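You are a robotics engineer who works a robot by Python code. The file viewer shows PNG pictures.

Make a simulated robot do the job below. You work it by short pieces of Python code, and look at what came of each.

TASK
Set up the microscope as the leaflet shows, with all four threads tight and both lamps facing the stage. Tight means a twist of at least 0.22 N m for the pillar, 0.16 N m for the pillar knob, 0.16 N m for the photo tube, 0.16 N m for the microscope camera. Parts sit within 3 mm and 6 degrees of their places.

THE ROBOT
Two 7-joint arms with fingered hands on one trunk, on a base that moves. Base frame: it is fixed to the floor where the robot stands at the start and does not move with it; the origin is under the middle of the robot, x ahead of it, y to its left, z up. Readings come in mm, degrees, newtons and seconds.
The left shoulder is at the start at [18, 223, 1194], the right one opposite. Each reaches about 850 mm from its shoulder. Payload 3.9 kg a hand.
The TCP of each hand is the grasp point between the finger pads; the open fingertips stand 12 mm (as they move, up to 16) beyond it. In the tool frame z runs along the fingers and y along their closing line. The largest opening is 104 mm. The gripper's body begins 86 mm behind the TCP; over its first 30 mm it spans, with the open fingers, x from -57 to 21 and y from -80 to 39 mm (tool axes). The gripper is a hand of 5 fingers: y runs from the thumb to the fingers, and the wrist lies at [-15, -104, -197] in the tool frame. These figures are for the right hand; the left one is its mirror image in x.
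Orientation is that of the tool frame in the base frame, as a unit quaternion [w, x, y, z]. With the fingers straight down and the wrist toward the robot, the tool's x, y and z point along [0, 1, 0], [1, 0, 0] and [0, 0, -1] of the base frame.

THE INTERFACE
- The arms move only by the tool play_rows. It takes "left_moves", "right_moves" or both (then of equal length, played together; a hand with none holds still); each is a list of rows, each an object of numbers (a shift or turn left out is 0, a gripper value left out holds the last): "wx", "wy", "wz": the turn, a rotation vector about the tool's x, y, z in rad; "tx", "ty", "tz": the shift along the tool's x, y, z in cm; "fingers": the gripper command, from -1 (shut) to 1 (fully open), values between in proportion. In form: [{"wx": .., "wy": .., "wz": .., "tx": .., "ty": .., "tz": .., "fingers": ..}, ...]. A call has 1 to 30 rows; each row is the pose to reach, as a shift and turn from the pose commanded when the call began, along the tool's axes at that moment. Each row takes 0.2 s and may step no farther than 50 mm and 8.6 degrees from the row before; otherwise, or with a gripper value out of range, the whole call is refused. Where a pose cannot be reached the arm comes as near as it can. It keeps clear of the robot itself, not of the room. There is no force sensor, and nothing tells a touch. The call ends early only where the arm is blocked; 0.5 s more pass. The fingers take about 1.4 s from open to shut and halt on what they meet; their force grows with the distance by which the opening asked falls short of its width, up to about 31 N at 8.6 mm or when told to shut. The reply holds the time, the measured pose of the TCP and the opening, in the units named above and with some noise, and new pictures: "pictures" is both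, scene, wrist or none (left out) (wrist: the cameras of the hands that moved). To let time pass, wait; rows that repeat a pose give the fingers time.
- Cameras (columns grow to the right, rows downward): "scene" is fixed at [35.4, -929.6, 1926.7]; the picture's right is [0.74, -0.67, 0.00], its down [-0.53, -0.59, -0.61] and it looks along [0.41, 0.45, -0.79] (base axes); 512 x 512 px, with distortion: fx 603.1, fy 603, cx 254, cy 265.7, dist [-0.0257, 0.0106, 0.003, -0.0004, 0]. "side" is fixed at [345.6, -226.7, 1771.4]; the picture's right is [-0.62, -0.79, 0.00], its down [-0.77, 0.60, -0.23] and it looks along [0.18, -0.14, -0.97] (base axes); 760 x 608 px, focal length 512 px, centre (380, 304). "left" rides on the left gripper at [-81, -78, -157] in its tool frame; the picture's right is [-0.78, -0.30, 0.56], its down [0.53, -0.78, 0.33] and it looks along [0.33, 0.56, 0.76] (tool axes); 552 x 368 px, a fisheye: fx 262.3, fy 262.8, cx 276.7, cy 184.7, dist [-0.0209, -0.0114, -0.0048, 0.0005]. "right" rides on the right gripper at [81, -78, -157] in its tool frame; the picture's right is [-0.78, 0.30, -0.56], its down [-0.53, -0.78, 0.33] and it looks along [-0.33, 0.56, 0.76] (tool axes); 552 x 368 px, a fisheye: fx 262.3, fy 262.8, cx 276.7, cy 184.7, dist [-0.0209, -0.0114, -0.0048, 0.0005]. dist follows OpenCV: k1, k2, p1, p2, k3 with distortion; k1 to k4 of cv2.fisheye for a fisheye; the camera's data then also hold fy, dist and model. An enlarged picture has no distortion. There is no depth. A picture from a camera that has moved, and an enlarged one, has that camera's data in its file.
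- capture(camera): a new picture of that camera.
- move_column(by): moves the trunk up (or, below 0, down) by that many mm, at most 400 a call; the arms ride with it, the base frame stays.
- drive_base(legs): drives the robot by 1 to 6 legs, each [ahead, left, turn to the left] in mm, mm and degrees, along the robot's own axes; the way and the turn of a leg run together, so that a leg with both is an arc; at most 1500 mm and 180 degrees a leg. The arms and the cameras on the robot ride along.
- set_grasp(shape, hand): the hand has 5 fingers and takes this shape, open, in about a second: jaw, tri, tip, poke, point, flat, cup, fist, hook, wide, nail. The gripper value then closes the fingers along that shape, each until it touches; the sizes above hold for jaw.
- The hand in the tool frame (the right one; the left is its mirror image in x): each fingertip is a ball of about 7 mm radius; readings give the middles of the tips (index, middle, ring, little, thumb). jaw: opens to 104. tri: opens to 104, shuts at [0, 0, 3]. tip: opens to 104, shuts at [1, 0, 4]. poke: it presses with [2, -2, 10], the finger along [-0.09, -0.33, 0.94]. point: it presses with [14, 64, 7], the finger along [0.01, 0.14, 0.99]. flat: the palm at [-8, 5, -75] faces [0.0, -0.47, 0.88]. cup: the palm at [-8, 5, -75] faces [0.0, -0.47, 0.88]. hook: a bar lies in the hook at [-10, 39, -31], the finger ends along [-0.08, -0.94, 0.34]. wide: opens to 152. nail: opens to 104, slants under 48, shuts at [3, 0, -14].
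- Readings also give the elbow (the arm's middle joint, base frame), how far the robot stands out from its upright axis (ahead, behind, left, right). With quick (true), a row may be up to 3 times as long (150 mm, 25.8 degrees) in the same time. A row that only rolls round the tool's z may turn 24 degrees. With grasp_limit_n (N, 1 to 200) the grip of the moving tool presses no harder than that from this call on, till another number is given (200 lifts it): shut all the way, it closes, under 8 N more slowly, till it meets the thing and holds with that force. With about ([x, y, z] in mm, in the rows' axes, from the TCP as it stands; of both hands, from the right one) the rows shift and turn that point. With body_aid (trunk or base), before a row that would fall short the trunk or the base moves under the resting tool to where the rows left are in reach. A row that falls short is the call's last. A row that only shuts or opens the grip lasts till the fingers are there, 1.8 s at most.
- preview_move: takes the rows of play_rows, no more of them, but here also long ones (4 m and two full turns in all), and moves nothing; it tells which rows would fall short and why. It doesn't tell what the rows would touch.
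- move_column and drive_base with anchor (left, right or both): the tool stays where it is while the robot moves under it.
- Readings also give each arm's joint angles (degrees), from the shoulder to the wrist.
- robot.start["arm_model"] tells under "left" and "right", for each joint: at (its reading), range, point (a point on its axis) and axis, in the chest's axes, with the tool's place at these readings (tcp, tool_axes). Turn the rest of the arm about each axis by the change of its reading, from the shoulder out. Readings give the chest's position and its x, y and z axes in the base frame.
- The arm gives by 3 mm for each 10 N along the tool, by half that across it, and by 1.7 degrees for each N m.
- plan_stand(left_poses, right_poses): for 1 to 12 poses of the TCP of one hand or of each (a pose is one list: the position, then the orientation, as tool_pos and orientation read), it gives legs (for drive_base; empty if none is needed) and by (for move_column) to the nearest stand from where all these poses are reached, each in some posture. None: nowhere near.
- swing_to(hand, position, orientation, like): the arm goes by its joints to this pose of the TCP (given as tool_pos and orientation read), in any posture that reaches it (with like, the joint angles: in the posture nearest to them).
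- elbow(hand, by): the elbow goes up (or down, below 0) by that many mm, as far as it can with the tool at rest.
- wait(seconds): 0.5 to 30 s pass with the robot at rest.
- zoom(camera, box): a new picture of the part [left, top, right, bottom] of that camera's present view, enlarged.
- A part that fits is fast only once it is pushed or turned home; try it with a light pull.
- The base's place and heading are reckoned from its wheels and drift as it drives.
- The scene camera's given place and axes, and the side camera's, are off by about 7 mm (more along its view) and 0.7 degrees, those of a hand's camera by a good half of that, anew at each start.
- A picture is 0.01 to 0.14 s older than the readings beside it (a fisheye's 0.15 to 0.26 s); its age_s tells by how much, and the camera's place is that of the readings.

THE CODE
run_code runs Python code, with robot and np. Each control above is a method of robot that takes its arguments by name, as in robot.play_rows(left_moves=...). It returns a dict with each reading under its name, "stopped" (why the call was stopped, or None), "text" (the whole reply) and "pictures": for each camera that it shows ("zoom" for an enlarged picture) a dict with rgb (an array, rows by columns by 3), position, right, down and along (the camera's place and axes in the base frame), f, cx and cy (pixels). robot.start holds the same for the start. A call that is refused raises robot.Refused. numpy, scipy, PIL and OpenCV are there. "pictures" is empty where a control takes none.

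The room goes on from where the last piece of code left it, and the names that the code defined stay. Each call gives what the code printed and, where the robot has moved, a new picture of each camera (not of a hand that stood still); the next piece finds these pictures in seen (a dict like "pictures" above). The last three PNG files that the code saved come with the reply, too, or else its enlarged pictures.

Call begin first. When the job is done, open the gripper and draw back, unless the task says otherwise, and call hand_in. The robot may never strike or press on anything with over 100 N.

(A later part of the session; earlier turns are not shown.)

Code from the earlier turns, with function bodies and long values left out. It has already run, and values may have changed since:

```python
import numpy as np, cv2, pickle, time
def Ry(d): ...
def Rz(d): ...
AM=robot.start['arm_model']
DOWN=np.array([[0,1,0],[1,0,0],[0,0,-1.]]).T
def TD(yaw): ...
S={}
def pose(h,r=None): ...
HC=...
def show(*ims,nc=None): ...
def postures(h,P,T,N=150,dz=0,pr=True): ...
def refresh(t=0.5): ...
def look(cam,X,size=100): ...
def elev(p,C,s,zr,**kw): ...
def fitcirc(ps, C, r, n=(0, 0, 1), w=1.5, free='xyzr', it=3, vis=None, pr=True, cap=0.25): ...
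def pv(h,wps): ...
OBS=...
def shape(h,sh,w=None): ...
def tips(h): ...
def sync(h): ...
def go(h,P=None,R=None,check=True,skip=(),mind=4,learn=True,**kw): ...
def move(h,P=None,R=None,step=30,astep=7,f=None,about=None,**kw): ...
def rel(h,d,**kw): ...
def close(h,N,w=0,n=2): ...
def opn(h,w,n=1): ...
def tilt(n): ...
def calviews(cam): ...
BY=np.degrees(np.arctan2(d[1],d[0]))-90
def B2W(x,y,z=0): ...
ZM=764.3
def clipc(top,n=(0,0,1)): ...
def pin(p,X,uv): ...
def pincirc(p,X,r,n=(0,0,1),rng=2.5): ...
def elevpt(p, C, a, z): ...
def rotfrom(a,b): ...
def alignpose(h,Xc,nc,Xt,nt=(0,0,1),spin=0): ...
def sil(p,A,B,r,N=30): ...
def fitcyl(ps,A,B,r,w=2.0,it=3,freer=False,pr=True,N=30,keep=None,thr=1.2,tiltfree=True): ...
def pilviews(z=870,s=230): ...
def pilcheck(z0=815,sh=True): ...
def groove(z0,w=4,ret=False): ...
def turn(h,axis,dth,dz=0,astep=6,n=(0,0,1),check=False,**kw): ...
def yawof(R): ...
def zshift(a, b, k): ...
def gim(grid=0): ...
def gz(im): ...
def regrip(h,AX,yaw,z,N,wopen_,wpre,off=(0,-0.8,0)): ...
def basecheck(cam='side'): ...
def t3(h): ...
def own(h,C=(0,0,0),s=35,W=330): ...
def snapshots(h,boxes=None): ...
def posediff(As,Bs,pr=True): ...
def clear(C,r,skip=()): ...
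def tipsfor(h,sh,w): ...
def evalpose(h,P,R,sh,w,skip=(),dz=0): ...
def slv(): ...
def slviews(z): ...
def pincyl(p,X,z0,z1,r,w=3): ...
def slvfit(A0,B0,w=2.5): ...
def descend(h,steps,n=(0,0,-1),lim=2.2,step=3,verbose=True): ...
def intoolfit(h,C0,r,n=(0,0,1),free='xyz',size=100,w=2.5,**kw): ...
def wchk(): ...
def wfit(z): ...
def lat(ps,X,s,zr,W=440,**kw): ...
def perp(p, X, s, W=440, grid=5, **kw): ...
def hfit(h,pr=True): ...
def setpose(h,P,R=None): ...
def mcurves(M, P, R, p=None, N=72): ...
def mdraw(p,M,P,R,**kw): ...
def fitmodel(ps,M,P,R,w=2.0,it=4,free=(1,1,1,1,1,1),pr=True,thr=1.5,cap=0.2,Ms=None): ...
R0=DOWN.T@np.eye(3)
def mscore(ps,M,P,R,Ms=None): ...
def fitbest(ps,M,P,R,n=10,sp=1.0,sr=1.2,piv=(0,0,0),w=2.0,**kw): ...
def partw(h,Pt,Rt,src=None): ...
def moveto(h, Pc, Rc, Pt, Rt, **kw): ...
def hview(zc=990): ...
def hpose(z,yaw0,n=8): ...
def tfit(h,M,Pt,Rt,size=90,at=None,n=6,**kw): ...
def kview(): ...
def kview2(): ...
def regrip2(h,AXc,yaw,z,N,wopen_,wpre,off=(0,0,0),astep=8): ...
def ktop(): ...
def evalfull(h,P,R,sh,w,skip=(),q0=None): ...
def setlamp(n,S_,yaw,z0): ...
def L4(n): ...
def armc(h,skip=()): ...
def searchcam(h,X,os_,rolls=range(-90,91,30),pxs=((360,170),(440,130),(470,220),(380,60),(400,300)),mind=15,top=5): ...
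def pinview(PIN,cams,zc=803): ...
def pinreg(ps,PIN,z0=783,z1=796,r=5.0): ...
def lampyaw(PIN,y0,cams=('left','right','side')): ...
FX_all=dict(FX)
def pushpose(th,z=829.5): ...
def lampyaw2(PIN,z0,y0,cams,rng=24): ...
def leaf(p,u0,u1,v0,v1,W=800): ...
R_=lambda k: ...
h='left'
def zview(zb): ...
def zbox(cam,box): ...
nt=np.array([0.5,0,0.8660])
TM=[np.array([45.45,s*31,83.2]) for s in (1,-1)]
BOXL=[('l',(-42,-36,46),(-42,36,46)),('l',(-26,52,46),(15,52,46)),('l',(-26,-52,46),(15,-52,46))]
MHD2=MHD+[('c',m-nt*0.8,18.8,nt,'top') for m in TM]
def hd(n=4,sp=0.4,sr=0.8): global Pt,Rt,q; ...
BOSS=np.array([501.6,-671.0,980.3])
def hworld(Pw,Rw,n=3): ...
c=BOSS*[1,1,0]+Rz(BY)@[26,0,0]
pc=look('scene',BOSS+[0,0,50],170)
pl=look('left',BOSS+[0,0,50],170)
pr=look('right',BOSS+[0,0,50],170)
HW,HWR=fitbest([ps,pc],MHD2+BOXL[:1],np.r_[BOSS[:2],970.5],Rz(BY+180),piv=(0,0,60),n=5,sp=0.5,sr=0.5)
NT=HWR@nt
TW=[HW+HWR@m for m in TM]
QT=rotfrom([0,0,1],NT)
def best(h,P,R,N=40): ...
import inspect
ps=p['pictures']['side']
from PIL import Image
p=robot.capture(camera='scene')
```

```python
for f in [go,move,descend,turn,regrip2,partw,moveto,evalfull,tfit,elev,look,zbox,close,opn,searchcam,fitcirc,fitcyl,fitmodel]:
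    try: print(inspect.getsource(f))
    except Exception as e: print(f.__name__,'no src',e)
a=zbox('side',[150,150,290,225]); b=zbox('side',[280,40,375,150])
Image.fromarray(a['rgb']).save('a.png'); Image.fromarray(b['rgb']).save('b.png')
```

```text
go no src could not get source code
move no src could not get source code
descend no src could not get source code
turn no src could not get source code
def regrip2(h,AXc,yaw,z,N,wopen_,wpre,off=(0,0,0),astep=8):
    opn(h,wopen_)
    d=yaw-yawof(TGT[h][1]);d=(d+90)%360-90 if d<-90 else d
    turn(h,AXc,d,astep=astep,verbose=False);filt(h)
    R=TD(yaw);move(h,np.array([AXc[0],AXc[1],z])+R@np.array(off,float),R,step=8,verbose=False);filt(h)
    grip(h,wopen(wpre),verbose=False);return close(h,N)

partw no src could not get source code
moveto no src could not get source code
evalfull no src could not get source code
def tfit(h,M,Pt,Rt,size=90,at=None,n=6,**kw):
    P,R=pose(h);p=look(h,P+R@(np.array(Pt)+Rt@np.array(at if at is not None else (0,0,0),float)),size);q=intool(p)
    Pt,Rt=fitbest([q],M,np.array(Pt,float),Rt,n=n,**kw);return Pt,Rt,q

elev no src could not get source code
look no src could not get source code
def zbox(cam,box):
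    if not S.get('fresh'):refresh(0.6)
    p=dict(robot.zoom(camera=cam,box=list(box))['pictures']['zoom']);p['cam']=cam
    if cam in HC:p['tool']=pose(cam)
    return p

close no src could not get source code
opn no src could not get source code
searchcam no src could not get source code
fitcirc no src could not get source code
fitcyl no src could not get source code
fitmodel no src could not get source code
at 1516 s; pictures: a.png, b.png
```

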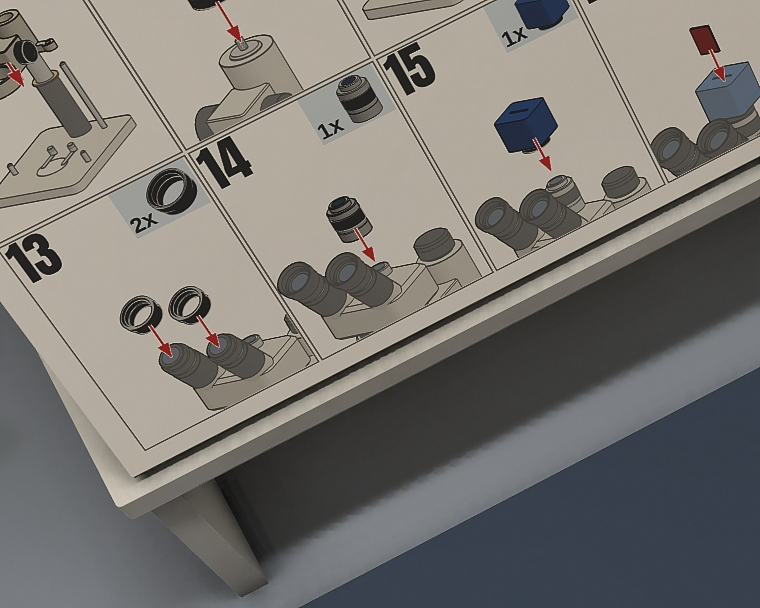

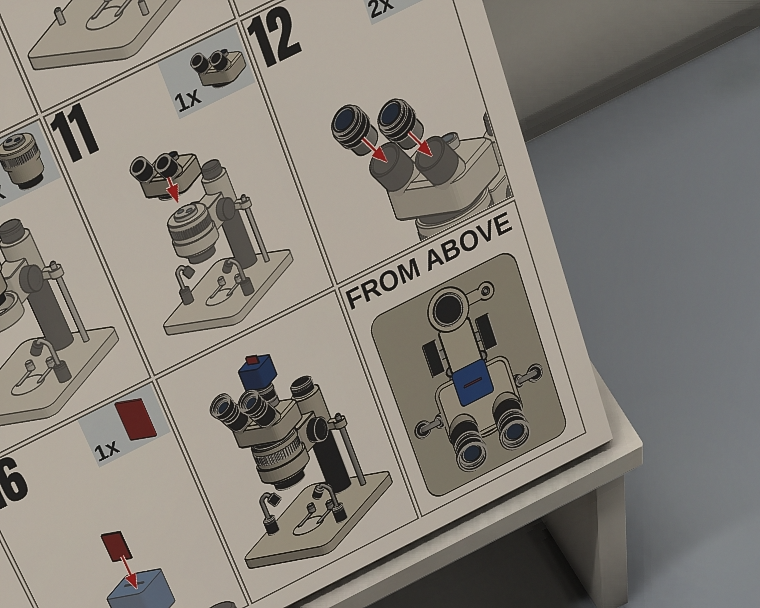

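```python
import glob,re,os
fs=sorted(glob.glob('lib*.py'),key=lambda s:int(re.findall(r'\d+',s)[0]) if re.findall(r'\d+',s) else 0)
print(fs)
src={}
import ast
for f in fs:
    t=open(f).read()
    try: tr=ast.parse(t)
    except: continue
    for n in tr.body:
        if isinstance(n,ast.FunctionDef): src[n.name]=ast.get_source_segment(t,n)
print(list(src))
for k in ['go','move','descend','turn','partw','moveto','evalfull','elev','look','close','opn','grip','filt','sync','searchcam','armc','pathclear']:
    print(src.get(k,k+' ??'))
```

```text
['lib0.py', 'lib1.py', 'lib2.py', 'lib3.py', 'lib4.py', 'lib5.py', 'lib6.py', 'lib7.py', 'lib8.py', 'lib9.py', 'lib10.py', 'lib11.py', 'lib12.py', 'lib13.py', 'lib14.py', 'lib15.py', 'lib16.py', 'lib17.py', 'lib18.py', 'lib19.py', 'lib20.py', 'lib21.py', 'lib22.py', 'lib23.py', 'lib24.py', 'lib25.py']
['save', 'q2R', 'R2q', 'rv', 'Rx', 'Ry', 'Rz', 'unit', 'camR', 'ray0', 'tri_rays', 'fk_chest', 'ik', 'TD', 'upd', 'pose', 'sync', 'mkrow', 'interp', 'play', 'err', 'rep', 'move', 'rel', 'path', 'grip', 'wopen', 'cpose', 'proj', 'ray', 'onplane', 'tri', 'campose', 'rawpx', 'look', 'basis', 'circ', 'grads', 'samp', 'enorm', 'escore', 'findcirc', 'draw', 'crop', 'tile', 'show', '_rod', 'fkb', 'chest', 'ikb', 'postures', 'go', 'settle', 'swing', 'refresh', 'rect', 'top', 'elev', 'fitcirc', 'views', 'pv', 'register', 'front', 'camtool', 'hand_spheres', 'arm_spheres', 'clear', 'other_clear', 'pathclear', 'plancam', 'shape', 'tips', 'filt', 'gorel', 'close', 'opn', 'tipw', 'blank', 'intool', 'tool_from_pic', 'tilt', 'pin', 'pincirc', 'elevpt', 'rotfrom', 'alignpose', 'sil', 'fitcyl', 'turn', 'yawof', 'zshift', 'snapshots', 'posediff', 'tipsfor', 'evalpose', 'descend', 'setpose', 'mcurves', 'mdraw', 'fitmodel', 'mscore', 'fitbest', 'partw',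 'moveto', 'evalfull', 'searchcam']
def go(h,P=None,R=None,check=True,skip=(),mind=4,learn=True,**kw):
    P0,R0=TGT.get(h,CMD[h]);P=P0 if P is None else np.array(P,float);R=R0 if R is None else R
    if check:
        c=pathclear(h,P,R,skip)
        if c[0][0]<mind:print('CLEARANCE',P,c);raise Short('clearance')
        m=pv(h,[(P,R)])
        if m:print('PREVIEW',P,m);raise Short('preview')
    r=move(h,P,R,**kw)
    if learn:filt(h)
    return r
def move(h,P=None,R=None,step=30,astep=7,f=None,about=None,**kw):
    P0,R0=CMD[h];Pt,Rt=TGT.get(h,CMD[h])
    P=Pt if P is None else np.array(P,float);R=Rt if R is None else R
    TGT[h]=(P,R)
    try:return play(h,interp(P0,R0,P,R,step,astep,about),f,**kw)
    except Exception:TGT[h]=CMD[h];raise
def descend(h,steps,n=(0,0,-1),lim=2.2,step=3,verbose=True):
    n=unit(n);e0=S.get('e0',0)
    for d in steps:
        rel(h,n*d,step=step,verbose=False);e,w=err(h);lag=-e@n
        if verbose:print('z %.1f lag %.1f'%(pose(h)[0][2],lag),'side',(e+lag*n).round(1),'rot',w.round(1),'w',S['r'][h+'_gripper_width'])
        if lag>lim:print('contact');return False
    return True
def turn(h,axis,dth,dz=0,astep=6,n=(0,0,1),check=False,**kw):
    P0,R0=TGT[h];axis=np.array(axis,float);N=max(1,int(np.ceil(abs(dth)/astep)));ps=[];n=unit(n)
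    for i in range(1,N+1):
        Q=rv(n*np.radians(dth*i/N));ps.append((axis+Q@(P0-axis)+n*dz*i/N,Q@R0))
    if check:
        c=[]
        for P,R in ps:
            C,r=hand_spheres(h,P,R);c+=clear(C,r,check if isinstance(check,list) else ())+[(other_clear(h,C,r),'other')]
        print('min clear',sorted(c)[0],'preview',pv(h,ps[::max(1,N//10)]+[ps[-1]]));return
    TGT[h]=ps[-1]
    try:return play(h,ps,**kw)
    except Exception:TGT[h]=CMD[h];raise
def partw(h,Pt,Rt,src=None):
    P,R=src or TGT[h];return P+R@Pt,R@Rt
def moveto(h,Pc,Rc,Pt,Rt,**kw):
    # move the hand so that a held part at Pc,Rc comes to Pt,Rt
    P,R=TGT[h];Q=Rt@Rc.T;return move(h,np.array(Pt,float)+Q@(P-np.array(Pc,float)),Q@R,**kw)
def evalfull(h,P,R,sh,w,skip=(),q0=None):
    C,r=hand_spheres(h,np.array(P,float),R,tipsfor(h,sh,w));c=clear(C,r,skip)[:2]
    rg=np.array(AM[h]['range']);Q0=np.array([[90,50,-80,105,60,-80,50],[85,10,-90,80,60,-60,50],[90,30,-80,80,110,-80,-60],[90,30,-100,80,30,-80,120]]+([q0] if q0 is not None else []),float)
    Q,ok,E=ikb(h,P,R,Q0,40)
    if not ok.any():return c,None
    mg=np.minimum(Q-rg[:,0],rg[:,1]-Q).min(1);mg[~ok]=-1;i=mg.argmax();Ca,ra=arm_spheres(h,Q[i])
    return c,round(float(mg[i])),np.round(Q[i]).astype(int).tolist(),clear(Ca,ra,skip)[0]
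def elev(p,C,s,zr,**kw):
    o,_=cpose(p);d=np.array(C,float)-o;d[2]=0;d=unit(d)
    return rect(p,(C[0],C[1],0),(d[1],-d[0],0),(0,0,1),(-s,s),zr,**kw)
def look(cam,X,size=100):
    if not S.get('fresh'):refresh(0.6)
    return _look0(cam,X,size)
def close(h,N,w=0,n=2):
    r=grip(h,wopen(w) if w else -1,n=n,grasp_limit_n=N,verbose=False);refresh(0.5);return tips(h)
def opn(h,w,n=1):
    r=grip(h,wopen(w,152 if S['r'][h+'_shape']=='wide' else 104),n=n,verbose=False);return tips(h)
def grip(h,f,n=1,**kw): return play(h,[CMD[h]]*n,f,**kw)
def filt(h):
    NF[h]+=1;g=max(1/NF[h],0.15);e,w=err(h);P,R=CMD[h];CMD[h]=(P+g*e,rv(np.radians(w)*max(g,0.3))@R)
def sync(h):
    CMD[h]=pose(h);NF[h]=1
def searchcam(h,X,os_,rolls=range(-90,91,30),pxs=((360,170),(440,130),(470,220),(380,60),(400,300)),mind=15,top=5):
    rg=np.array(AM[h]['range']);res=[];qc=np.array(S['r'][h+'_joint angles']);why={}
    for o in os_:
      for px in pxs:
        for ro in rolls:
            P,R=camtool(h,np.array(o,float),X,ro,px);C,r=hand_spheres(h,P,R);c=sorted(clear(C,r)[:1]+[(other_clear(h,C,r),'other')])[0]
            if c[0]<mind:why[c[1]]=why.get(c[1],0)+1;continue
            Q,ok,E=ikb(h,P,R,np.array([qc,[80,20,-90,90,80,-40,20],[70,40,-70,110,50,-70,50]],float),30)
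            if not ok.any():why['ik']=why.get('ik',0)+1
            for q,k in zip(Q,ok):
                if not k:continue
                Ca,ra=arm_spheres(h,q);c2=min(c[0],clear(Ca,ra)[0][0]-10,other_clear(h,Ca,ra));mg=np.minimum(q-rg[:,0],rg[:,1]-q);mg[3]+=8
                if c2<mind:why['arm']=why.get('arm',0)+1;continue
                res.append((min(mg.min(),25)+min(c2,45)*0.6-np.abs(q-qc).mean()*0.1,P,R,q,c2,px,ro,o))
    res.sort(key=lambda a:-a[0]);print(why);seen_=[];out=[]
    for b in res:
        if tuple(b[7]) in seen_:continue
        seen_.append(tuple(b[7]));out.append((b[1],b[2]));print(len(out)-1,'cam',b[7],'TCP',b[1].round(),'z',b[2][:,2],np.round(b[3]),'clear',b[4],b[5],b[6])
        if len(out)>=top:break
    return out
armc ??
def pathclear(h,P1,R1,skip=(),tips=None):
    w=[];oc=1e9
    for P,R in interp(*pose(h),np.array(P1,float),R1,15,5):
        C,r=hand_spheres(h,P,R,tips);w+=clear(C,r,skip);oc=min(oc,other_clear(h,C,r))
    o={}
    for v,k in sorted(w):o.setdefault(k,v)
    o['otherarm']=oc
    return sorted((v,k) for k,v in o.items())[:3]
at 1516 s; pictures: none, as the robot has not moved
```

```python
print(np.array(AM['left']['range']))
print(S['r']['left_joint angles'],S['r']['right_joint angles'])
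h='left'
SK=('head','tube0','tube1','port')
for ti in (0,1):
  print('tube',ti)
  for a in (0,-15,15,-25,25):
    out=[]
    for sp in range(-160,30,20):
        R=QT@TD(sp)@Ry(a);P=TW[ti]+35*NT
        e=evalfull(h,P,R,'tri',44,skip=SK)
        e2=evalfull(h,TW[ti]+10*NT,R,'tri',44,skip=SK)
        out.append((sp,e[1],e2[1]))
    print(a,out)
```

```text
[[ -66.  170.]
 [ -23.  147.]
 [-147.  147.]
 [   2.  144.]
 [-164.  164.]
 [-115.  115.]
 [-172.  172.]]
[115.4, 34.4, -100.6, 110.4, 91.7, -52.9, 29.9] [49.4, 55.2, -51.6, 39.2, 144.5, -95.5, -65.6]
tube 0
0 [(-160, None, None), (-140, 1, 1), (-120, 6, 6), (-100, 8, 8), (-80, 7, 8), (-60, 4, 4), (-40, None, None), (-20, None, None), (0, None, None), (20, None, None)]
-15 [(-160, None, None), (-140, None, None), (-120, 2, 1), (-100, 8, 8), (-80, 11, 11), (-60, 11, 11), (-40, 7, 8), (-20, 1, 2), (0, None, None), (20, None, None)]
15 [(-160, 4, 4), (-140, 8, 8), (-120, 9, 9), (-100, 7, 7), (-80, 2, 3), (-60, None, None), (-40, None, None), (-20, None, None), (0, None, None), (20, None, None)]
-25 [(-160, None, None), (-140, None, None), (-120, None, None), (-100, 7, 7), (-80, 13, 13), (-60, 15, 15), (-40, 13, 13), (-20, 7, 8), (0, None, None), (20, None, None)]
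25 [(-160, 10, 10), (-140, 12, 12), (-120, 10, 11), (-100, 6, 6), (-80, None, None), (-60, None, None), (-40, None, None), (-20, None, None), (0, None, None), (20, None, None)]
tube 1
0 [(-160, 6, 7), (-140, 13, 13), (-120, 17, 17), (-100, 19, 19), (-80, 18, 18), (-60, 14, 14), (-40, 8, 9), (-20, 2, 3), (0, None, None), (20, None, None)]
-15 [(-160, None, None), (-140, 5, 5), (-120, 13, 13), (-100, 19, 19), (-80, 22, 22), (-60, 21, 22), (-40, 17, 18), (-20, 11, 12), (0, 3, 4), (20, None, None)]
15 [(-160, 15, 15), (-140, 19, 19), (-120, 20, 20), (-100, 17, 18), (-80, 12, 13), (-60, 6, 7), (-40, None, None), (-20, None, None), (0, None, None), (20, None, None)]
-25 [(-160, None, None), (-140, None, None), (-120, 10, 10), (-100, 18, 18), (-80, 24, 24), (-60, 26, 26), (-40, 23, 24), (-20, 17, 18), (0, 8, 9), (20, None, None)]
25 [(-160, 21, 21), (-140, 23, 23), (-120, 21, 21), (-100, 16, 17), (-80, 9, 10), (-60, 1, 2), (-40, None, None), (-20, None, None), (0, None, None), (20, None, None)]
at 1516 s; pictures: none, as the robot has not moved
```

```python
for sp,a in [(-90,0),(-60,0),(-60,-25),(-130,0)]:
    R=QT@TD(sp)@Ry(a);P=TW[0]+10*NT
    for dz in (0,50,100,-60):
        print(sp,a,dz,evalfull('left',P-[0,0,dz],R,'tri',44,skip=tuple(OBS))[1:3])
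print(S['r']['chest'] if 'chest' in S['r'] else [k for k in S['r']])
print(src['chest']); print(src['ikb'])
```

```text
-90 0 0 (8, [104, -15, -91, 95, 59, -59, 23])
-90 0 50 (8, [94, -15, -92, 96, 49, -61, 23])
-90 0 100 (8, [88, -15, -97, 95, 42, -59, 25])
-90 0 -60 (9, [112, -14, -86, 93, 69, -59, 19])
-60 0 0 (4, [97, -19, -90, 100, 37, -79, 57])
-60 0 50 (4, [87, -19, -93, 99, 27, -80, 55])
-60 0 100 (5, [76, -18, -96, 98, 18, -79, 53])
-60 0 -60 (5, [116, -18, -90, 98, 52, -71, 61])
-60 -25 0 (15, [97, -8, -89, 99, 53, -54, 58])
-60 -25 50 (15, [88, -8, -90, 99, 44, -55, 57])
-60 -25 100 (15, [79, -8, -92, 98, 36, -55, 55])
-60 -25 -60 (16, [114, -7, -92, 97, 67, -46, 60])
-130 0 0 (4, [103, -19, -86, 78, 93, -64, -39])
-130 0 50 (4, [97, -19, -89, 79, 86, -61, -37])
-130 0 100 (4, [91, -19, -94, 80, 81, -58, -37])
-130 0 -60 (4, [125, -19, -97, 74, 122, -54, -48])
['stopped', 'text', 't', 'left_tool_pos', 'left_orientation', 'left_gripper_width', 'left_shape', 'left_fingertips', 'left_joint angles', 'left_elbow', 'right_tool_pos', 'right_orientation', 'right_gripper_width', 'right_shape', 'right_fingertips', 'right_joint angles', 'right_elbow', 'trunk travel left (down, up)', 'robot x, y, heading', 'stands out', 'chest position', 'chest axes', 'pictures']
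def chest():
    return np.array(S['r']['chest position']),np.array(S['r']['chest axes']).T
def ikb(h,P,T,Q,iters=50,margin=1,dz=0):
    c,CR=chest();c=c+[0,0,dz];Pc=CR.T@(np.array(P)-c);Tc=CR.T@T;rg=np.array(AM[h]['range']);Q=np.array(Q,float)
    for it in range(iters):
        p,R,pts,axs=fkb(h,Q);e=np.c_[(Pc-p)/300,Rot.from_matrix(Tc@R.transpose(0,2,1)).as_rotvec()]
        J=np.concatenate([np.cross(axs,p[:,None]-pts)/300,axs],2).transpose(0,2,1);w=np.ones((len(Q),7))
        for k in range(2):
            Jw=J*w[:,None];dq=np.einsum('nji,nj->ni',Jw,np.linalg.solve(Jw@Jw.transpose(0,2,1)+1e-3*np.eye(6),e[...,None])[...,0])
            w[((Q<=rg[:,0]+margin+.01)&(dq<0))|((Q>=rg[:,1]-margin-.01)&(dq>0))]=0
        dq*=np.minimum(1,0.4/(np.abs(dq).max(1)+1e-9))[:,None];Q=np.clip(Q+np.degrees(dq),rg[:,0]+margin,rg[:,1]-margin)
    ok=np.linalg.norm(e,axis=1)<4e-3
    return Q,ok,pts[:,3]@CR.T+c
at 1516 s; pictures: none, as the robot has not moved
```

```python
h='left'
for ti in (0,1):
  for a in (0,-15):
    o=[]
    for sp in (-140,-120,-100,-80,-60,-45,-30):
        R=QT@TD(sp)@Ry(a);P=TW[ti]+10*NT
        m=pv(h,[(TW[ti]+120*NT,R),(TW[ti]+60*NT,R),(P,R)])
        o.append((sp,'ok' if not m else 'X'))
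    print(ti,a,o)
for nm in ('eye1','eye2'):
    X=FX_all[nm]
    for yaw in (-100,-80,-60,-40,-20,0,20,45,70):
        print(nm,yaw,evalfull(h,(X[0],X[1],799),TD(yaw),'tri',50,skip=(nm,)))
```

```text
0 0 [(-140, 'X'), (-120, 'ok'), (-100, 'ok'), (-80, 'ok'), (-60, 'ok'), (-45, 'X'), (-30, 'X')]
0 -15 [(-140, 'X'), (-120, 'ok'), (-100, 'ok'), (-80, 'ok'), (-60, 'ok'), (-45, 'ok'), (-30, 'ok')]
1 0 [(-140, 'ok'), (-120, 'ok'), (-100, 'ok'), (-80, 'ok'), (-60, 'ok'), (-45, 'ok'), (-30, 'X')]
1 -15 [(-140, 'ok'), (-120, 'ok'), (-100, 'ok'), (-80, 'ok'), (-60, 'ok'), (-45, 'ok'), (-30, 'ok')]
eye1 -100 ([(5.6, 'cam'), (15.0, 'eye2')], 30, [70, 7, -84, 46, 109, -62, -73], (112.4, 'shelf'))
eye1 -80 ([(14.3, 'eye2'), (19.8, 'cam')], 38, [71, 15, -91, 62, 100, -46, -44], (149.1, 'shelf'))
eye1 -60 ([(2.5, 'eye2'), (23.2, 'table')], 41, [72, 18, -94, 73, 76, -38, -4], (165.3, 'phones1'))
eye1 -40 ([(-11.3, 'eye2'), (23.2, 'table')], 41, [70, 18, -93, 80, 50, -44, 35], (156.2, 'cam'))
eye1 -20 ([(-12.5, 'eye2'), (18.7, 'cam')], 38, [69, 15, -93, 82, 36, -57, 63], (147.2, 'cam'))
eye1 0 ([(-12.5, 'eye2'), (5.5, 'cam')], 34, [67, 11, -91, 80, 30, -72, 81], (135.0, 'head'))
eye1 20 ([(-9.6, 'eye2'), (-4.2, 'cam')], 27, [65, 4, -89, 74, 28, -85, 96], (99.4, 'head'))
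eye1 45 ([(-4.7, 'cam'), (7.2, 'eye2')], 18, [67, -5, -90, 61, 33, -95, 114], (64.9, 'head'))
eye1 70 ([(7.5, 'cam'), (21.5, 'eye2')], 8, [68, -15, -90, 40, 41, -101, 128], (46.8, 'fknobL'))
eye2 -100 ([(23.2, 'table'), (27.4, 'eye1')], None)
eye2 -80 ([(23.2, 'table'), (23.4, 'eye1')], 26, [70, 3, -83, 38, 104, -53, -59], (98.0, 'shelf'))
eye2 -60 ([(11.1, 'eye1'), (23.2, 'table')], 33, [71, 10, -90, 55, 88, -40, -20], (132.5, 'shelf'))
eye2 -40 ([(-2.5, 'eye1'), (23.2, 'table')], 34, [71, 11, -92, 64, 61, -41, 22], (144.6, 'eye1'))
eye2 -20 ([(-8.0, 'eye1'), (23.2, 'table')], 32, [70, 9, -92, 67, 42, -51, 54], (141.4, 'eye1'))
eye2 0 ([(-8.0, 'eye1'), (23.2, 'table')], 28, [69, 5, -92, 65, 35, -64, 75], (136.9, 'cam'))
eye2 20 ([(-1.0, 'eye1'), (23.2, 'table')], 21, [68, -2, -90, 58, 32, -76, 90], (102.7, 'fknobL'))
eye2 45 ([(15.9, 'eye1'), (23.2, 'table')], 10, [69, -13, -89, 39, 34, -86, 105], (67.3, 'fknobL'))
eye2 70 ([(15.0, 'eye1'), (23.2, 'table')], None)
at 1516 s; pictures: scene, side
```

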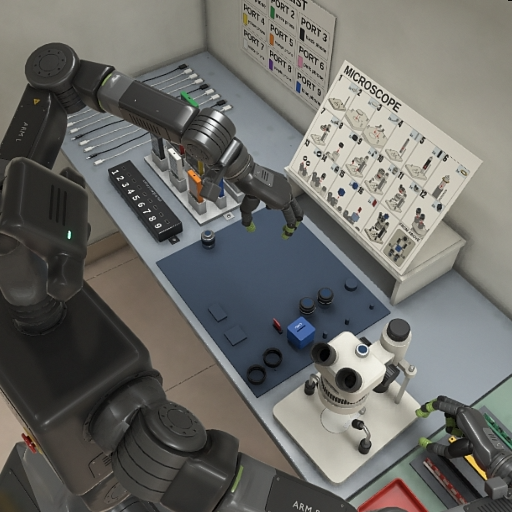

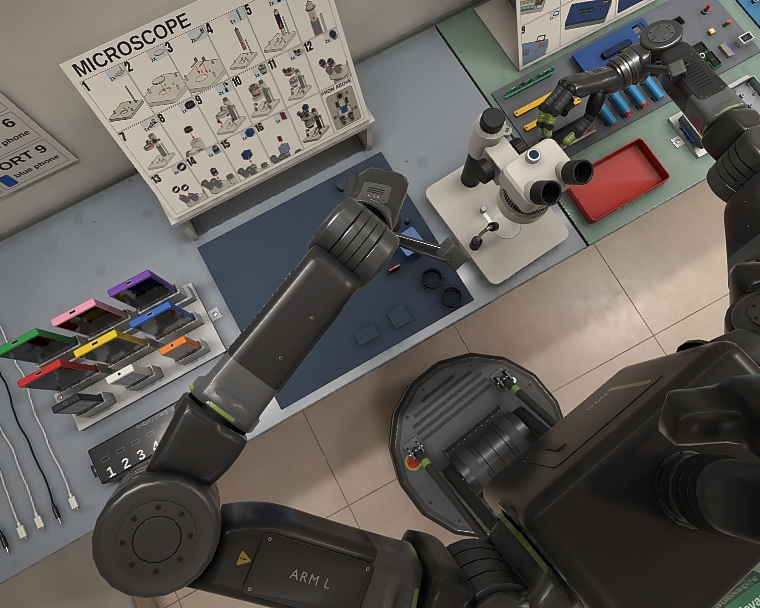

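```python
h='left'
E1=np.array(FX_all['eye1'])
go(h,(640,-430,960),TD(-80))
go(h,(E1[0],E1[1],860),TD(-80))
opn(h,52)
pl=look('left',E1-[0,0,20],110); pr_=look('right',TW[0]+[0,20,10],160); psn=look('scene',E1-[0,0,20],110)
ME=[('c',(0,0,46),11.45,(0,0,1),'face'),('c',(0,0,46),16,(0,0,1),'top'),('c',(0,0,38),18.75,(0,0,1),'front'),('c',(0,0,22),18.75,(0,0,1),'front'),('s',(0,0,23),(0,0,37),18.75),('s',(0,0,1),(0,0,21),15),('c',(0,0,0),15,(0,0,1),'front')]
P0=np.array([E1[0],E1[1],ZM])
show(pl['rgb'],mdraw(pl,ME,P0,np.eye(3)),pr_['rgb'],mdraw(psn,ME,P0,np.eye(3)),nc=2)
```

```text
left P [ 639.4 -428.6  959.9] err [-0.6  1.4 -0.1] rot [-0.1  -0.12  0.21] w 49.8 q [ 91  23 -96  80 109 -51 -31]
left P [ 649.4 -445.3  858.7] err [-0.31 -0.39 -1.3 ] rot [ 0.   -0.    0.21] w 49.8 q [ 81  18 -97  69 106 -45 -38]
left width 50.9 tips [[-8.2, 33.6, 4.2], [9.6, 33.2, 4.3], [25.9, -7.4, -54.2], [36.7, -8.6, -60.9], [-0.1, -32.7, 2.8]]
at 1520 s; pictures: scene, left, side, v183.png
```

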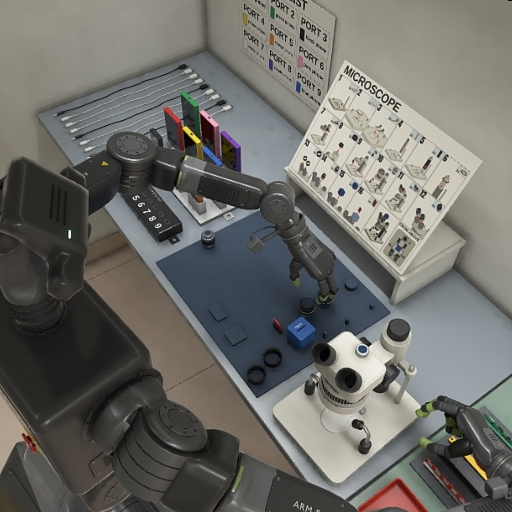

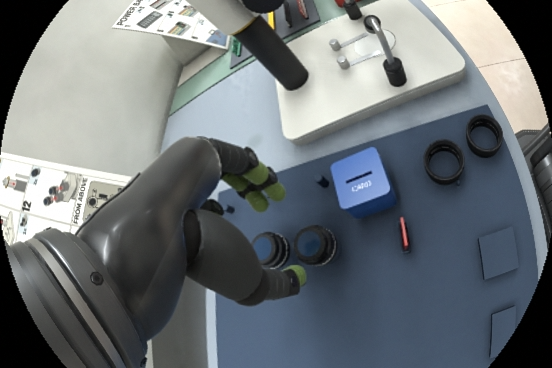

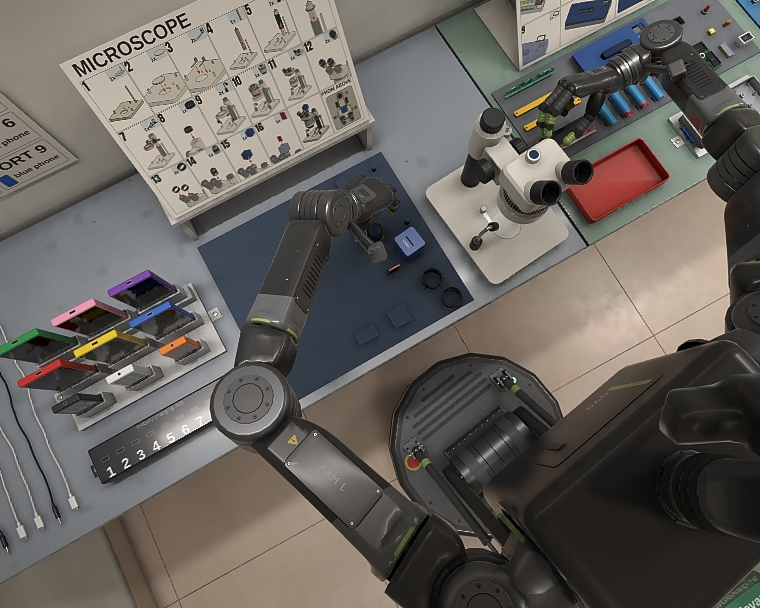

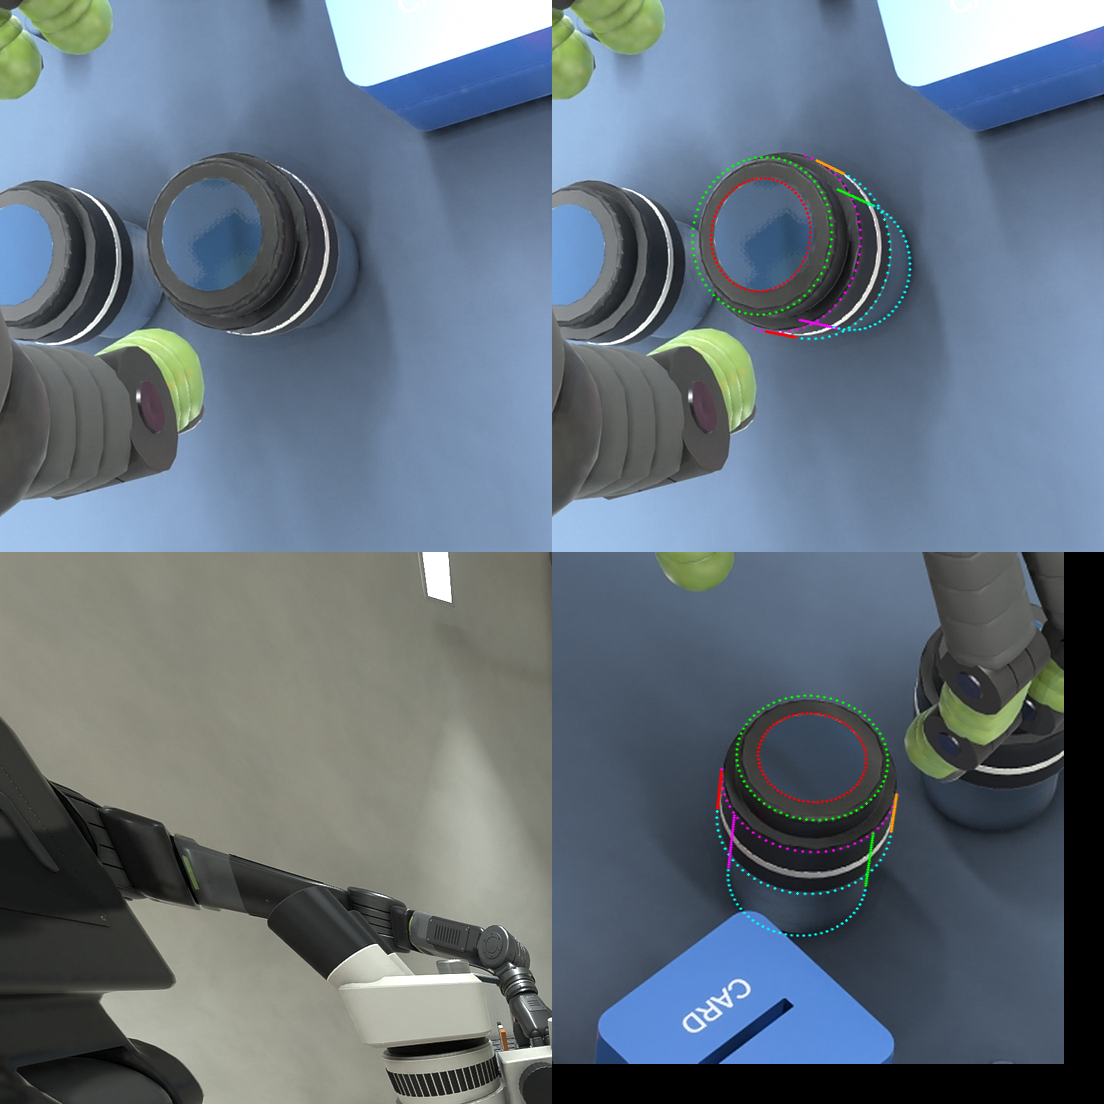

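```python
ME=[('c',(0,0,46),11.45,(0,0,1),'face'),('c',(0,0,46),15.2,(0,0,1),'top'),('s',(0,0,23),(0,0,37),18.75),('c',(0,0,22),18.75,(0,0,1),'front'),('c',(0,0,30.8),18.9,(0,0,1),'front'),('c',(0,0,29.2),18.9,(0,0,1),'front')]
Pe,Re=fitmodel([pl,psn],ME[:1]+ME[2:3],P0,np.eye(3),free=(1,1,1,0,0,0))
show(elev(psn,Pe,28,(755,835),grid=5),elev(pl,Pe,28,(735,845),grid=5),mdraw(psn,ME,Pe,Re),nc=3)
X=np.array([452,-690,1062.])
C=searchcam('right',X,[(440,-900,1090),(400,-900,1100),(470,-900,1100),(380,-880,1140),(430,-930,1130),(450,-880,1070),(480,-880,1140)],mind=25,top=7)
```

```text
model [ 649.51 -444.99  764.12] tilt [0. 0.] yaw 0.00 med 0.17 N 234 in 180
{'head': 42, 'ik': 10, 'tube0': 2, 'hring': 1, 'zoom': 1}
0 cam (480, -880, 1140) TCP [ 593. -731. 1091.] z [ 0.42  0.49 -0.77] [  56.   67.  -37.   84.  138.  -81. -100.] clear 65.8 (380, 60) -30
1 cam (430, -930, 1130) TCP [ 482. -828.  974.] z [-0.06  0.89 -0.45] [-39.  72.  34.  94. 137. -60.   1.] clear 80.5 (470, 220) 90
2 cam (440, -900, 1090) TCP [ 516. -750. 1185.] z [0.76 0.64 0.02] [ 55.  96. -59. 101.  11.  72.  -3.] clear 108.1 (380, 60) -90
3 cam (470, -900, 1100) TCP [ 523. -737. 1189.] z [ 0.66  0.75 -0.  ] [ 53.  89. -50.  95.   3.  79.   5.] clear 110.1 (380, 60) -90
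4 cam (400, -900, 1100) TCP [ 503. -763. 1189.] z [0.87 0.49 0.  ] [ 61. 106. -67. 110.  15.  62.  -7.] clear 111.3 (380, 60) -90
5 cam (450, -880, 1070) TCP [ 457. -698. 1136.] z [ 0.49  0.87 -0.06] [ 62.  92. -65. 105.  -5.  84.  -5.] clear 52.6 (360, 170) -90
6 cam (380, -880, 1140) TCP [ 457. -716. 1207.] z [ 0.75  0.66 -0.12] [ 24. 121. -38. 115.  26.  74. -15.] clear 127.1 (440, 130) -90
at 1520 s; pictures: v184.png
```

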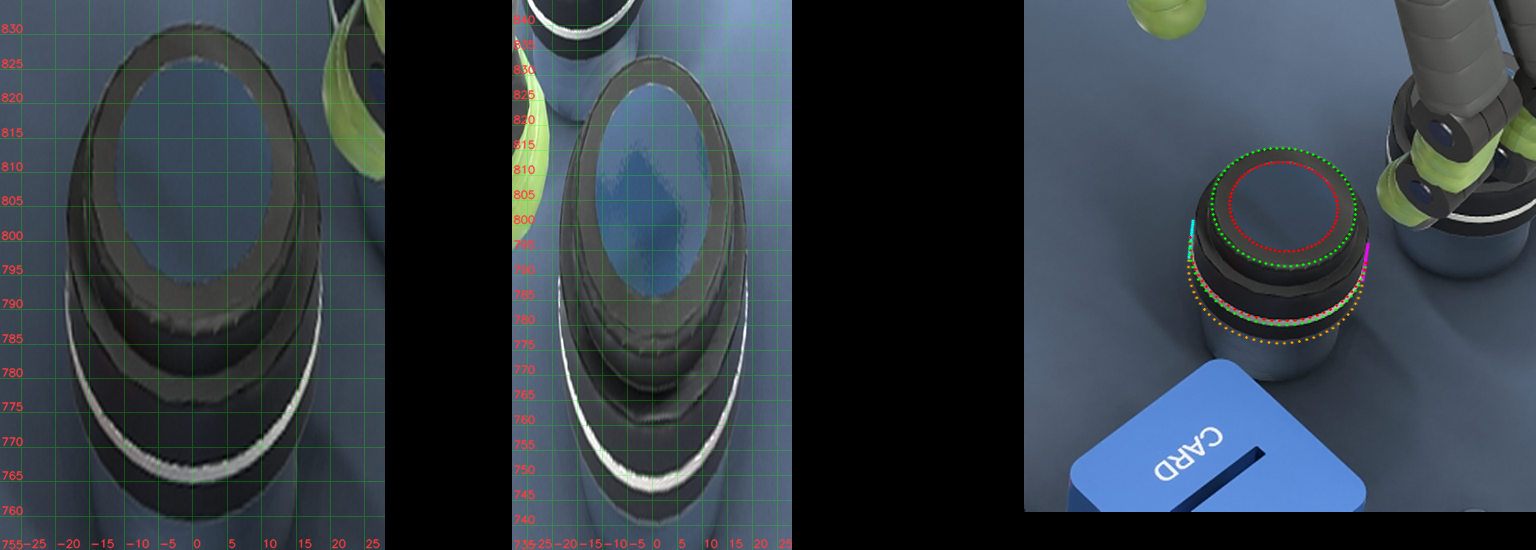

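```python
h='left'
go(h,(Pe[0],Pe[1],825),TD(-80),skip=('eye1',),step=12)
opn(h,48)
go(h,(Pe[0],Pe[1],798.3),TD(-80),skip=('eye1',),step=8)
R0=DOWN.T if 'R0' not in globals() else R0
P,R=pose(h);Pt0=R.T@(Pe-P);Rt0=R.T
Pt,Rt,q=tfit(h,ME,Pt0,Rt0,size=90,at=(0,0,30),free=(1,1,0,0,0,0))
print(Pt0,Pt)
show(mdraw(q,ME,Pt,Rt))
```

```text
left P [ 650.1 -446.3  825.1] err [ 0.59 -1.31  0.1 ] rot [ 0.01 -0.11  0.33] w 51.1 q [ 77  16 -97  66 105 -43 -41]
left width 47.8 tips [[-9.1, 31.3, 4.4], [8.4, 30.4, 4.5], [25.9, -7.4, -54.2], [36.1, -9.3, -62.7], [-0.1, -31.0, 3.3]]
left P [ 649.  -445.2  798.2] err [-0.51 -0.21 -0.1 ] rot [-0.1  -0.12  0.21] w 47.9 q [ 74  15 -97  62 106 -42 -45]
scores [922, 921, 921, 921, 921, 918]
model [ 0.08  0.25 34.08] tilt [-0.1  -0.12] yaw 10.21 med 0.09 N 291 in 251
[ 0.48 -0.19 34.08] [ 0.08  0.25 34.08]
at 1525 s; pictures: scene, left, side, v185.png
```

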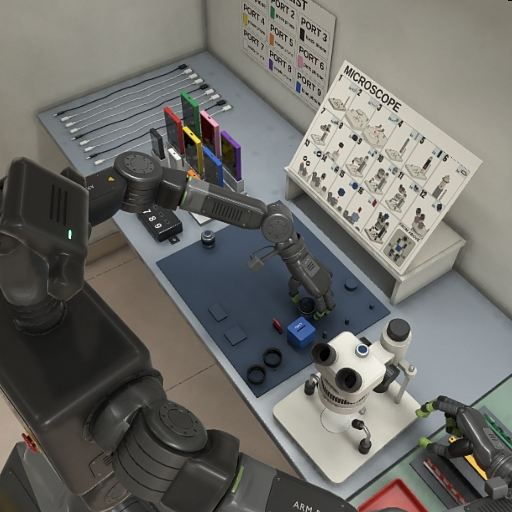

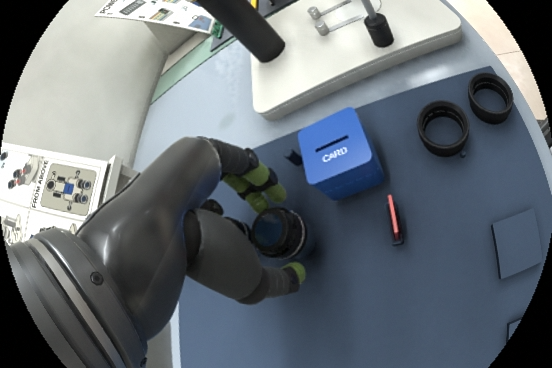

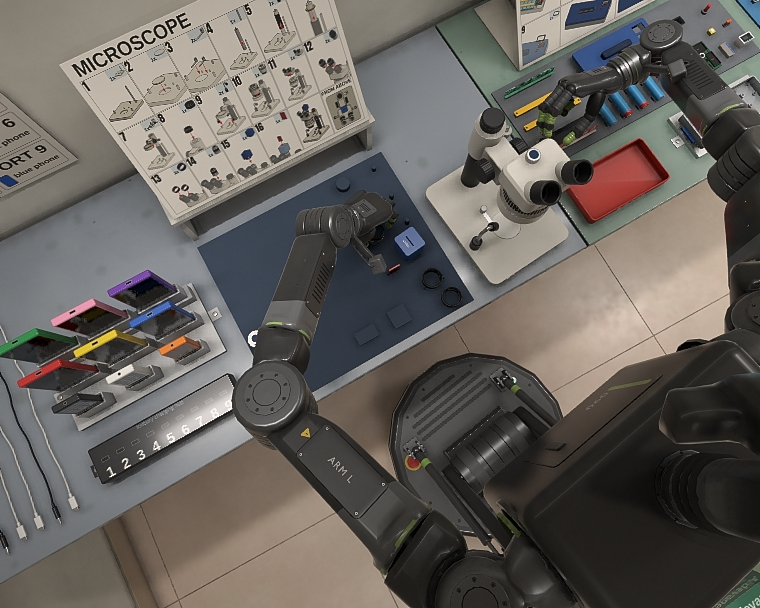

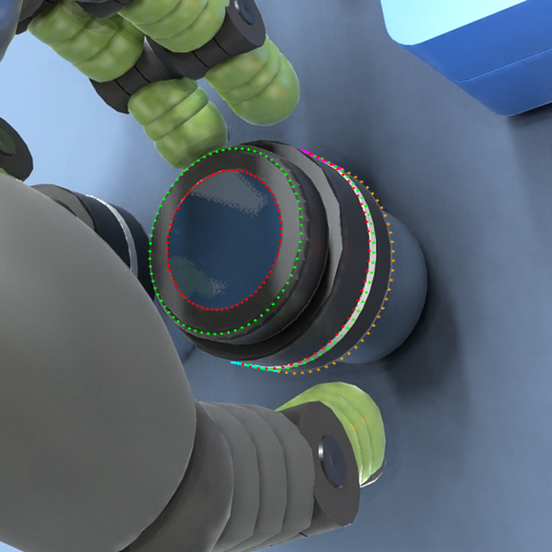

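```python
opn(h,42)
close(h,12)
Pt1,Rt1,q1=tfit(h,ME,Pt,Rt,size=90,at=(0,0,30),free=(1,1,0,1,1,0))
rel(h,(0,0,12),step=6);rel(h,(0,0,70),step=14);OBS.pop('eye1')
refresh(0.6);tips(h)
Pt2,Rt2,q2=tfit(h,ME,Pt1,Rt1,size=90,at=(0,0,30),free=(1,1,0,1,1,0))
Pw,Rw=partw(h,Pt2,Rt2,pose(h));psn=look('scene',Pw+[0,0,25],90)
show(mdraw(q1,ME,Pt1,Rt1),mdraw(q2,ME,Pt2,Rt2),mdraw(psn,ME,Pw,Rw),nc=3)
```

```text
left width 42.4 tips [[-9.7, 27.9, 3.1], [9.6, 27.9, 3.9], [25.4, -7.3, -55.7], [36.5, -8.1, -62.8], [-0.3, -28.3, 2.6]]
left width 30.2 tips [[-8.5, 21.0, 3.9], [9.4, 19.9, 4.0], [25.0, -6.3, -62.6], [35.4, -7.4, -69.3], [0.1, -25.4, 2.9]]
scores [886, 884, 883, 883, 804, 633]
model [ 1.18  0.47 34.08] tilt [0.75 0.98] yaw 10.20 med 0.09 N 278 in 225
left P [ 650.5 -444.   811. ] err [0.99 0.99 0.7 ] rot [-0.12  0.1  -0.24] w 29.4 q [ 75  16 -97  64 106 -43 -44]
left P [ 651.  -444.9  880.5] err [1.49 0.09 0.2 ] rot [-0.01  0.11 -0.13] w 29.4 q [ 83  18 -97  71 107 -47 -37]
left width 29.4 tips [[-9.4, 21.3, 3.7], [9.4, 19.9, 4.0], [24.6, -4.1, -65.0], [36.9, -5.5, -70.2], [0.0, -24.5, 2.4]]
scores [901, 900, 899, 898, 677, 659]
model [ 1.64 -0.34 34.08] tilt [ 1.7  -0.27] yaw 10.24 med 0.11 N 280 in 224
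at 1530 s; pictures: scene, left, side, v186.png
```

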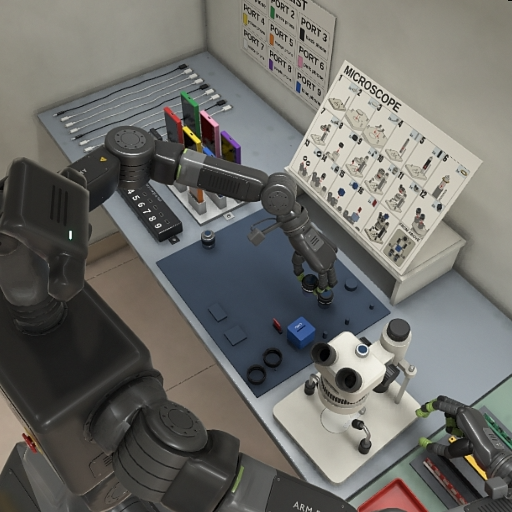

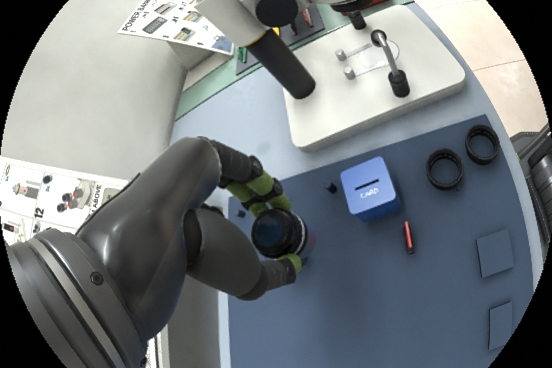

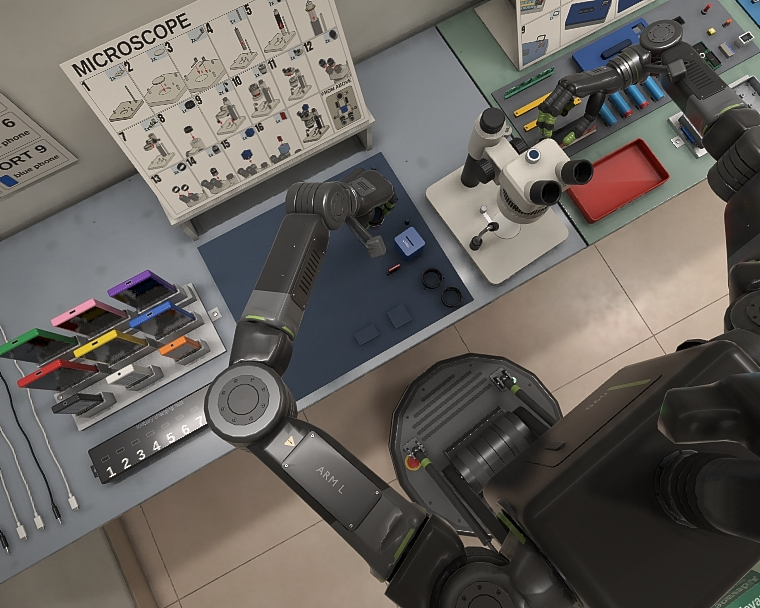

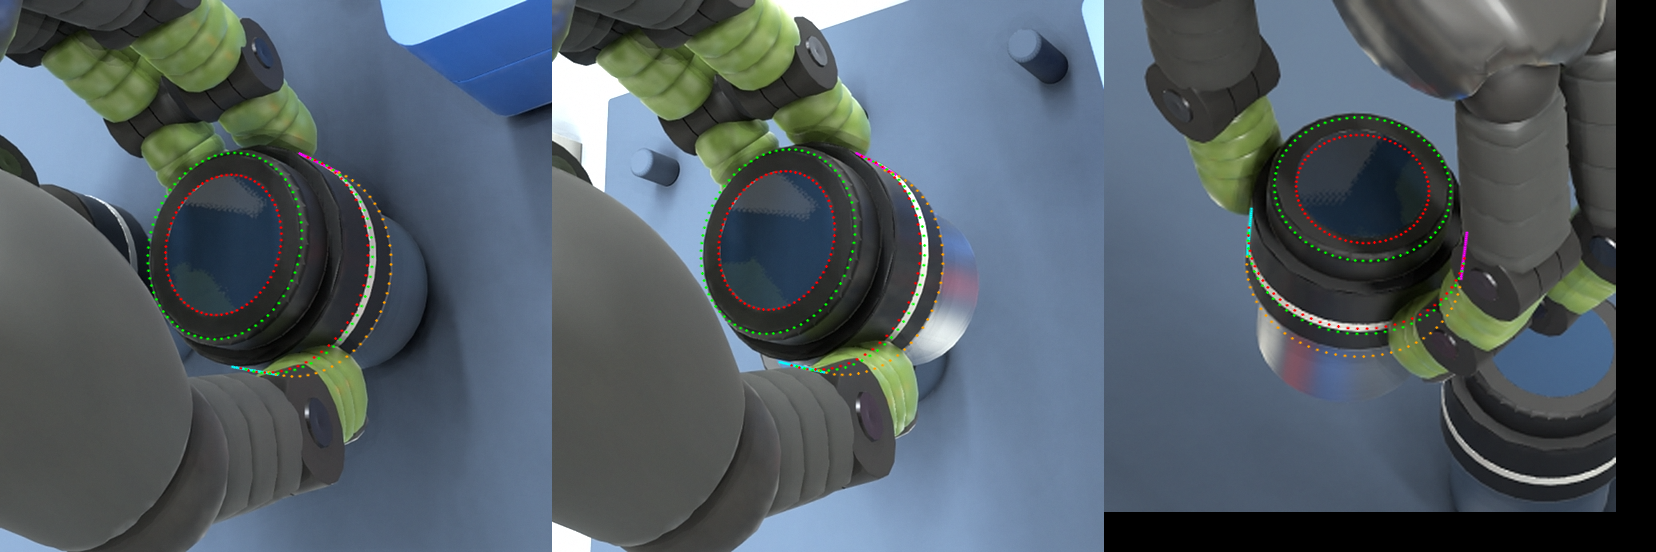

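```python
h='right'
P,R=pose(h);oc=P+R@HC['right'][0];print(oc,R@HC['right'][1])
def pxof(h,P,R,X):
    o=P+R@HC[h][0];Rc=R@HC[h][1];d=Rc.T@(np.array(X)-o);th=np.arctan2(np.hypot(d[0],d[1]),d[2]);u=d[:2]/np.hypot(d[0],d[1]);return (np.array([276.7,184.7])+262.3*th*u).round()
print(pxof(h,P,R,TW[0]),pxof(h,P,R,TW[1]))
for o in [(470,-920,1075),(440,-920,1080),(420,-900,1090),(450,-890,1080)]:
  for dy in (0,10,20,-10):
    R2=Rz(dy)@R;P2=np.array(o)-R2@HC[h][0]
    print(o,dy,P2.round(),pxof(h,P2,R2,TW[0]),evalfull(h,P2,R2,'tri',36,q0=S['r']['right_joint angles']))
p=robot.capture(camera='right');Image.fromarray(p['pictures']['right']['rgb']).save('r.png')
```

```text
[ 500.86 -949.03 1019.97] [[ 0.89 -0.26  0.38]
 [-0.46 -0.43  0.78]
 [-0.04 -0.86 -0.5 ]]
[93. 38.] [108.  41.]
(470, -920, 1075) 0 [ 532. -787.  950.] [132.  92.] ([(33.1, 'fknobR'), (33.5, 'head')], 13, [42, 68, -48, 66, 151, -84, -57], (179.9, 'tray'))
(470, -920, 1075) 10 [ 508. -778.  950.] [179.  82.] ([(16.7, 'head'), (33.1, 'fknobR')], 16, [44, 66, -50, 65, 148, -92, -59], (179.9, 'tray'))
(470, -920, 1075) 20 [ 482. -774.  950.] [225.  76.] ([(6.5, 'head'), (26.3, 'zoom')], 15, [46, 65, -52, 65, 146, -100, -61], (179.9, 'tray'))
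(470, -920, 1075) -10 [ 554. -799.  950.] [ 87. 105.] ([(39.9, 'fknobR'), (58.1, 'head')], 10, [39, 70, -46, 67, 154, -75, -56], (180.0, 'tray'))
(440, -920, 1080) 0 [ 502. -787.  955.] [169.  90.] ([(25.3, 'head'), (42.9, 'zoom')], 9, [36, 74, -47, 73, 155, -81, -59], (184.9, 'tray'))
(440, -920, 1080) 10 [ 478. -778.  955.] [215.  83.] ([(15.1, 'head'), (33.8, 'zoom')], 12, [39, 72, -48, 73, 152, -89, -60], (184.9, 'tray'))
(440, -920, 1080) 20 [ 452. -774.  955.] [262.  78.] ([(7.4, 'head'), (22.4, 'tube0')], 15, [41, 71, -50, 74, 149, -97, -62], (184.9, 'tray'))
(440, -920, 1080) -10 [ 524. -799.  955.] [123. 101.] ([(45.2, 'head'), (50.9, 'fknobR')], 5, [32, 76, -45, 74, 159, -72, -59], (184.9, 'tray'))
(420, -900, 1090) 0 [ 482. -767.  965.] [198. 100.] ([(5.4, 'head'), (24.1, 'zoom')], 5, [31, 79, -45, 83, 159, -75, -60], (194.9, 'tray'))
(420, -900, 1090) 10 [ 458. -758.  965.] [244.  95.] ([(-3.5, 'head'), (15.5, 'tube0')], 9, [34, 77, -47, 83, 155, -83, -60], (184.8, 'head'))
(420, -900, 1090) 20 [ 432. -754.  965.] [290.  92.] ([(-7.5, 'head'), (-3.8, 'tube0')], 12, [37, 75, -49, 83, 152, -91, -61], (171.3, 'head'))
(420, -900, 1090) -10 [ 504. -779.  965.] [153. 109.] ([(20.8, 'head'), (39.0, 'zoom')], 7, [110, 81, -140, 84, 2, 65, 107], (194.9, 'tray'))
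(450, -890, 1080) 0 [ 512. -757.  955.] [159.  97.] ([(-1.7, 'head'), (15.2, 'zoom')], 10, [36, 73, -47, 78, 154, -76, -57], (184.9, 'tray'))
(450, -890, 1080) 10 [ 488. -748.  955.] [205.  89.] ([(-15.3, 'head'), (3.1, 'zoom')], 13, [39, 71, -49, 77, 151, -85, -58], (174.6, 'head'))
(450, -890, 1080) 20 [ 462. -744.  955.] [251.  84.] ([(-23.2, 'head'), (-0.8, 'zoom')], 16, [42, 69, -50, 77, 148, -92, -59], (161.9, 'head'))
(450, -890, 1080) -10 [ 534. -769.  955.] [113. 109.] ([(19.7, 'fknobR'), (21.8, 'head')], 7, [33, 75, -45, 79, 157, -67, -56], (184.9, 'tray'))
at 1530 s; pictures: r.png
```

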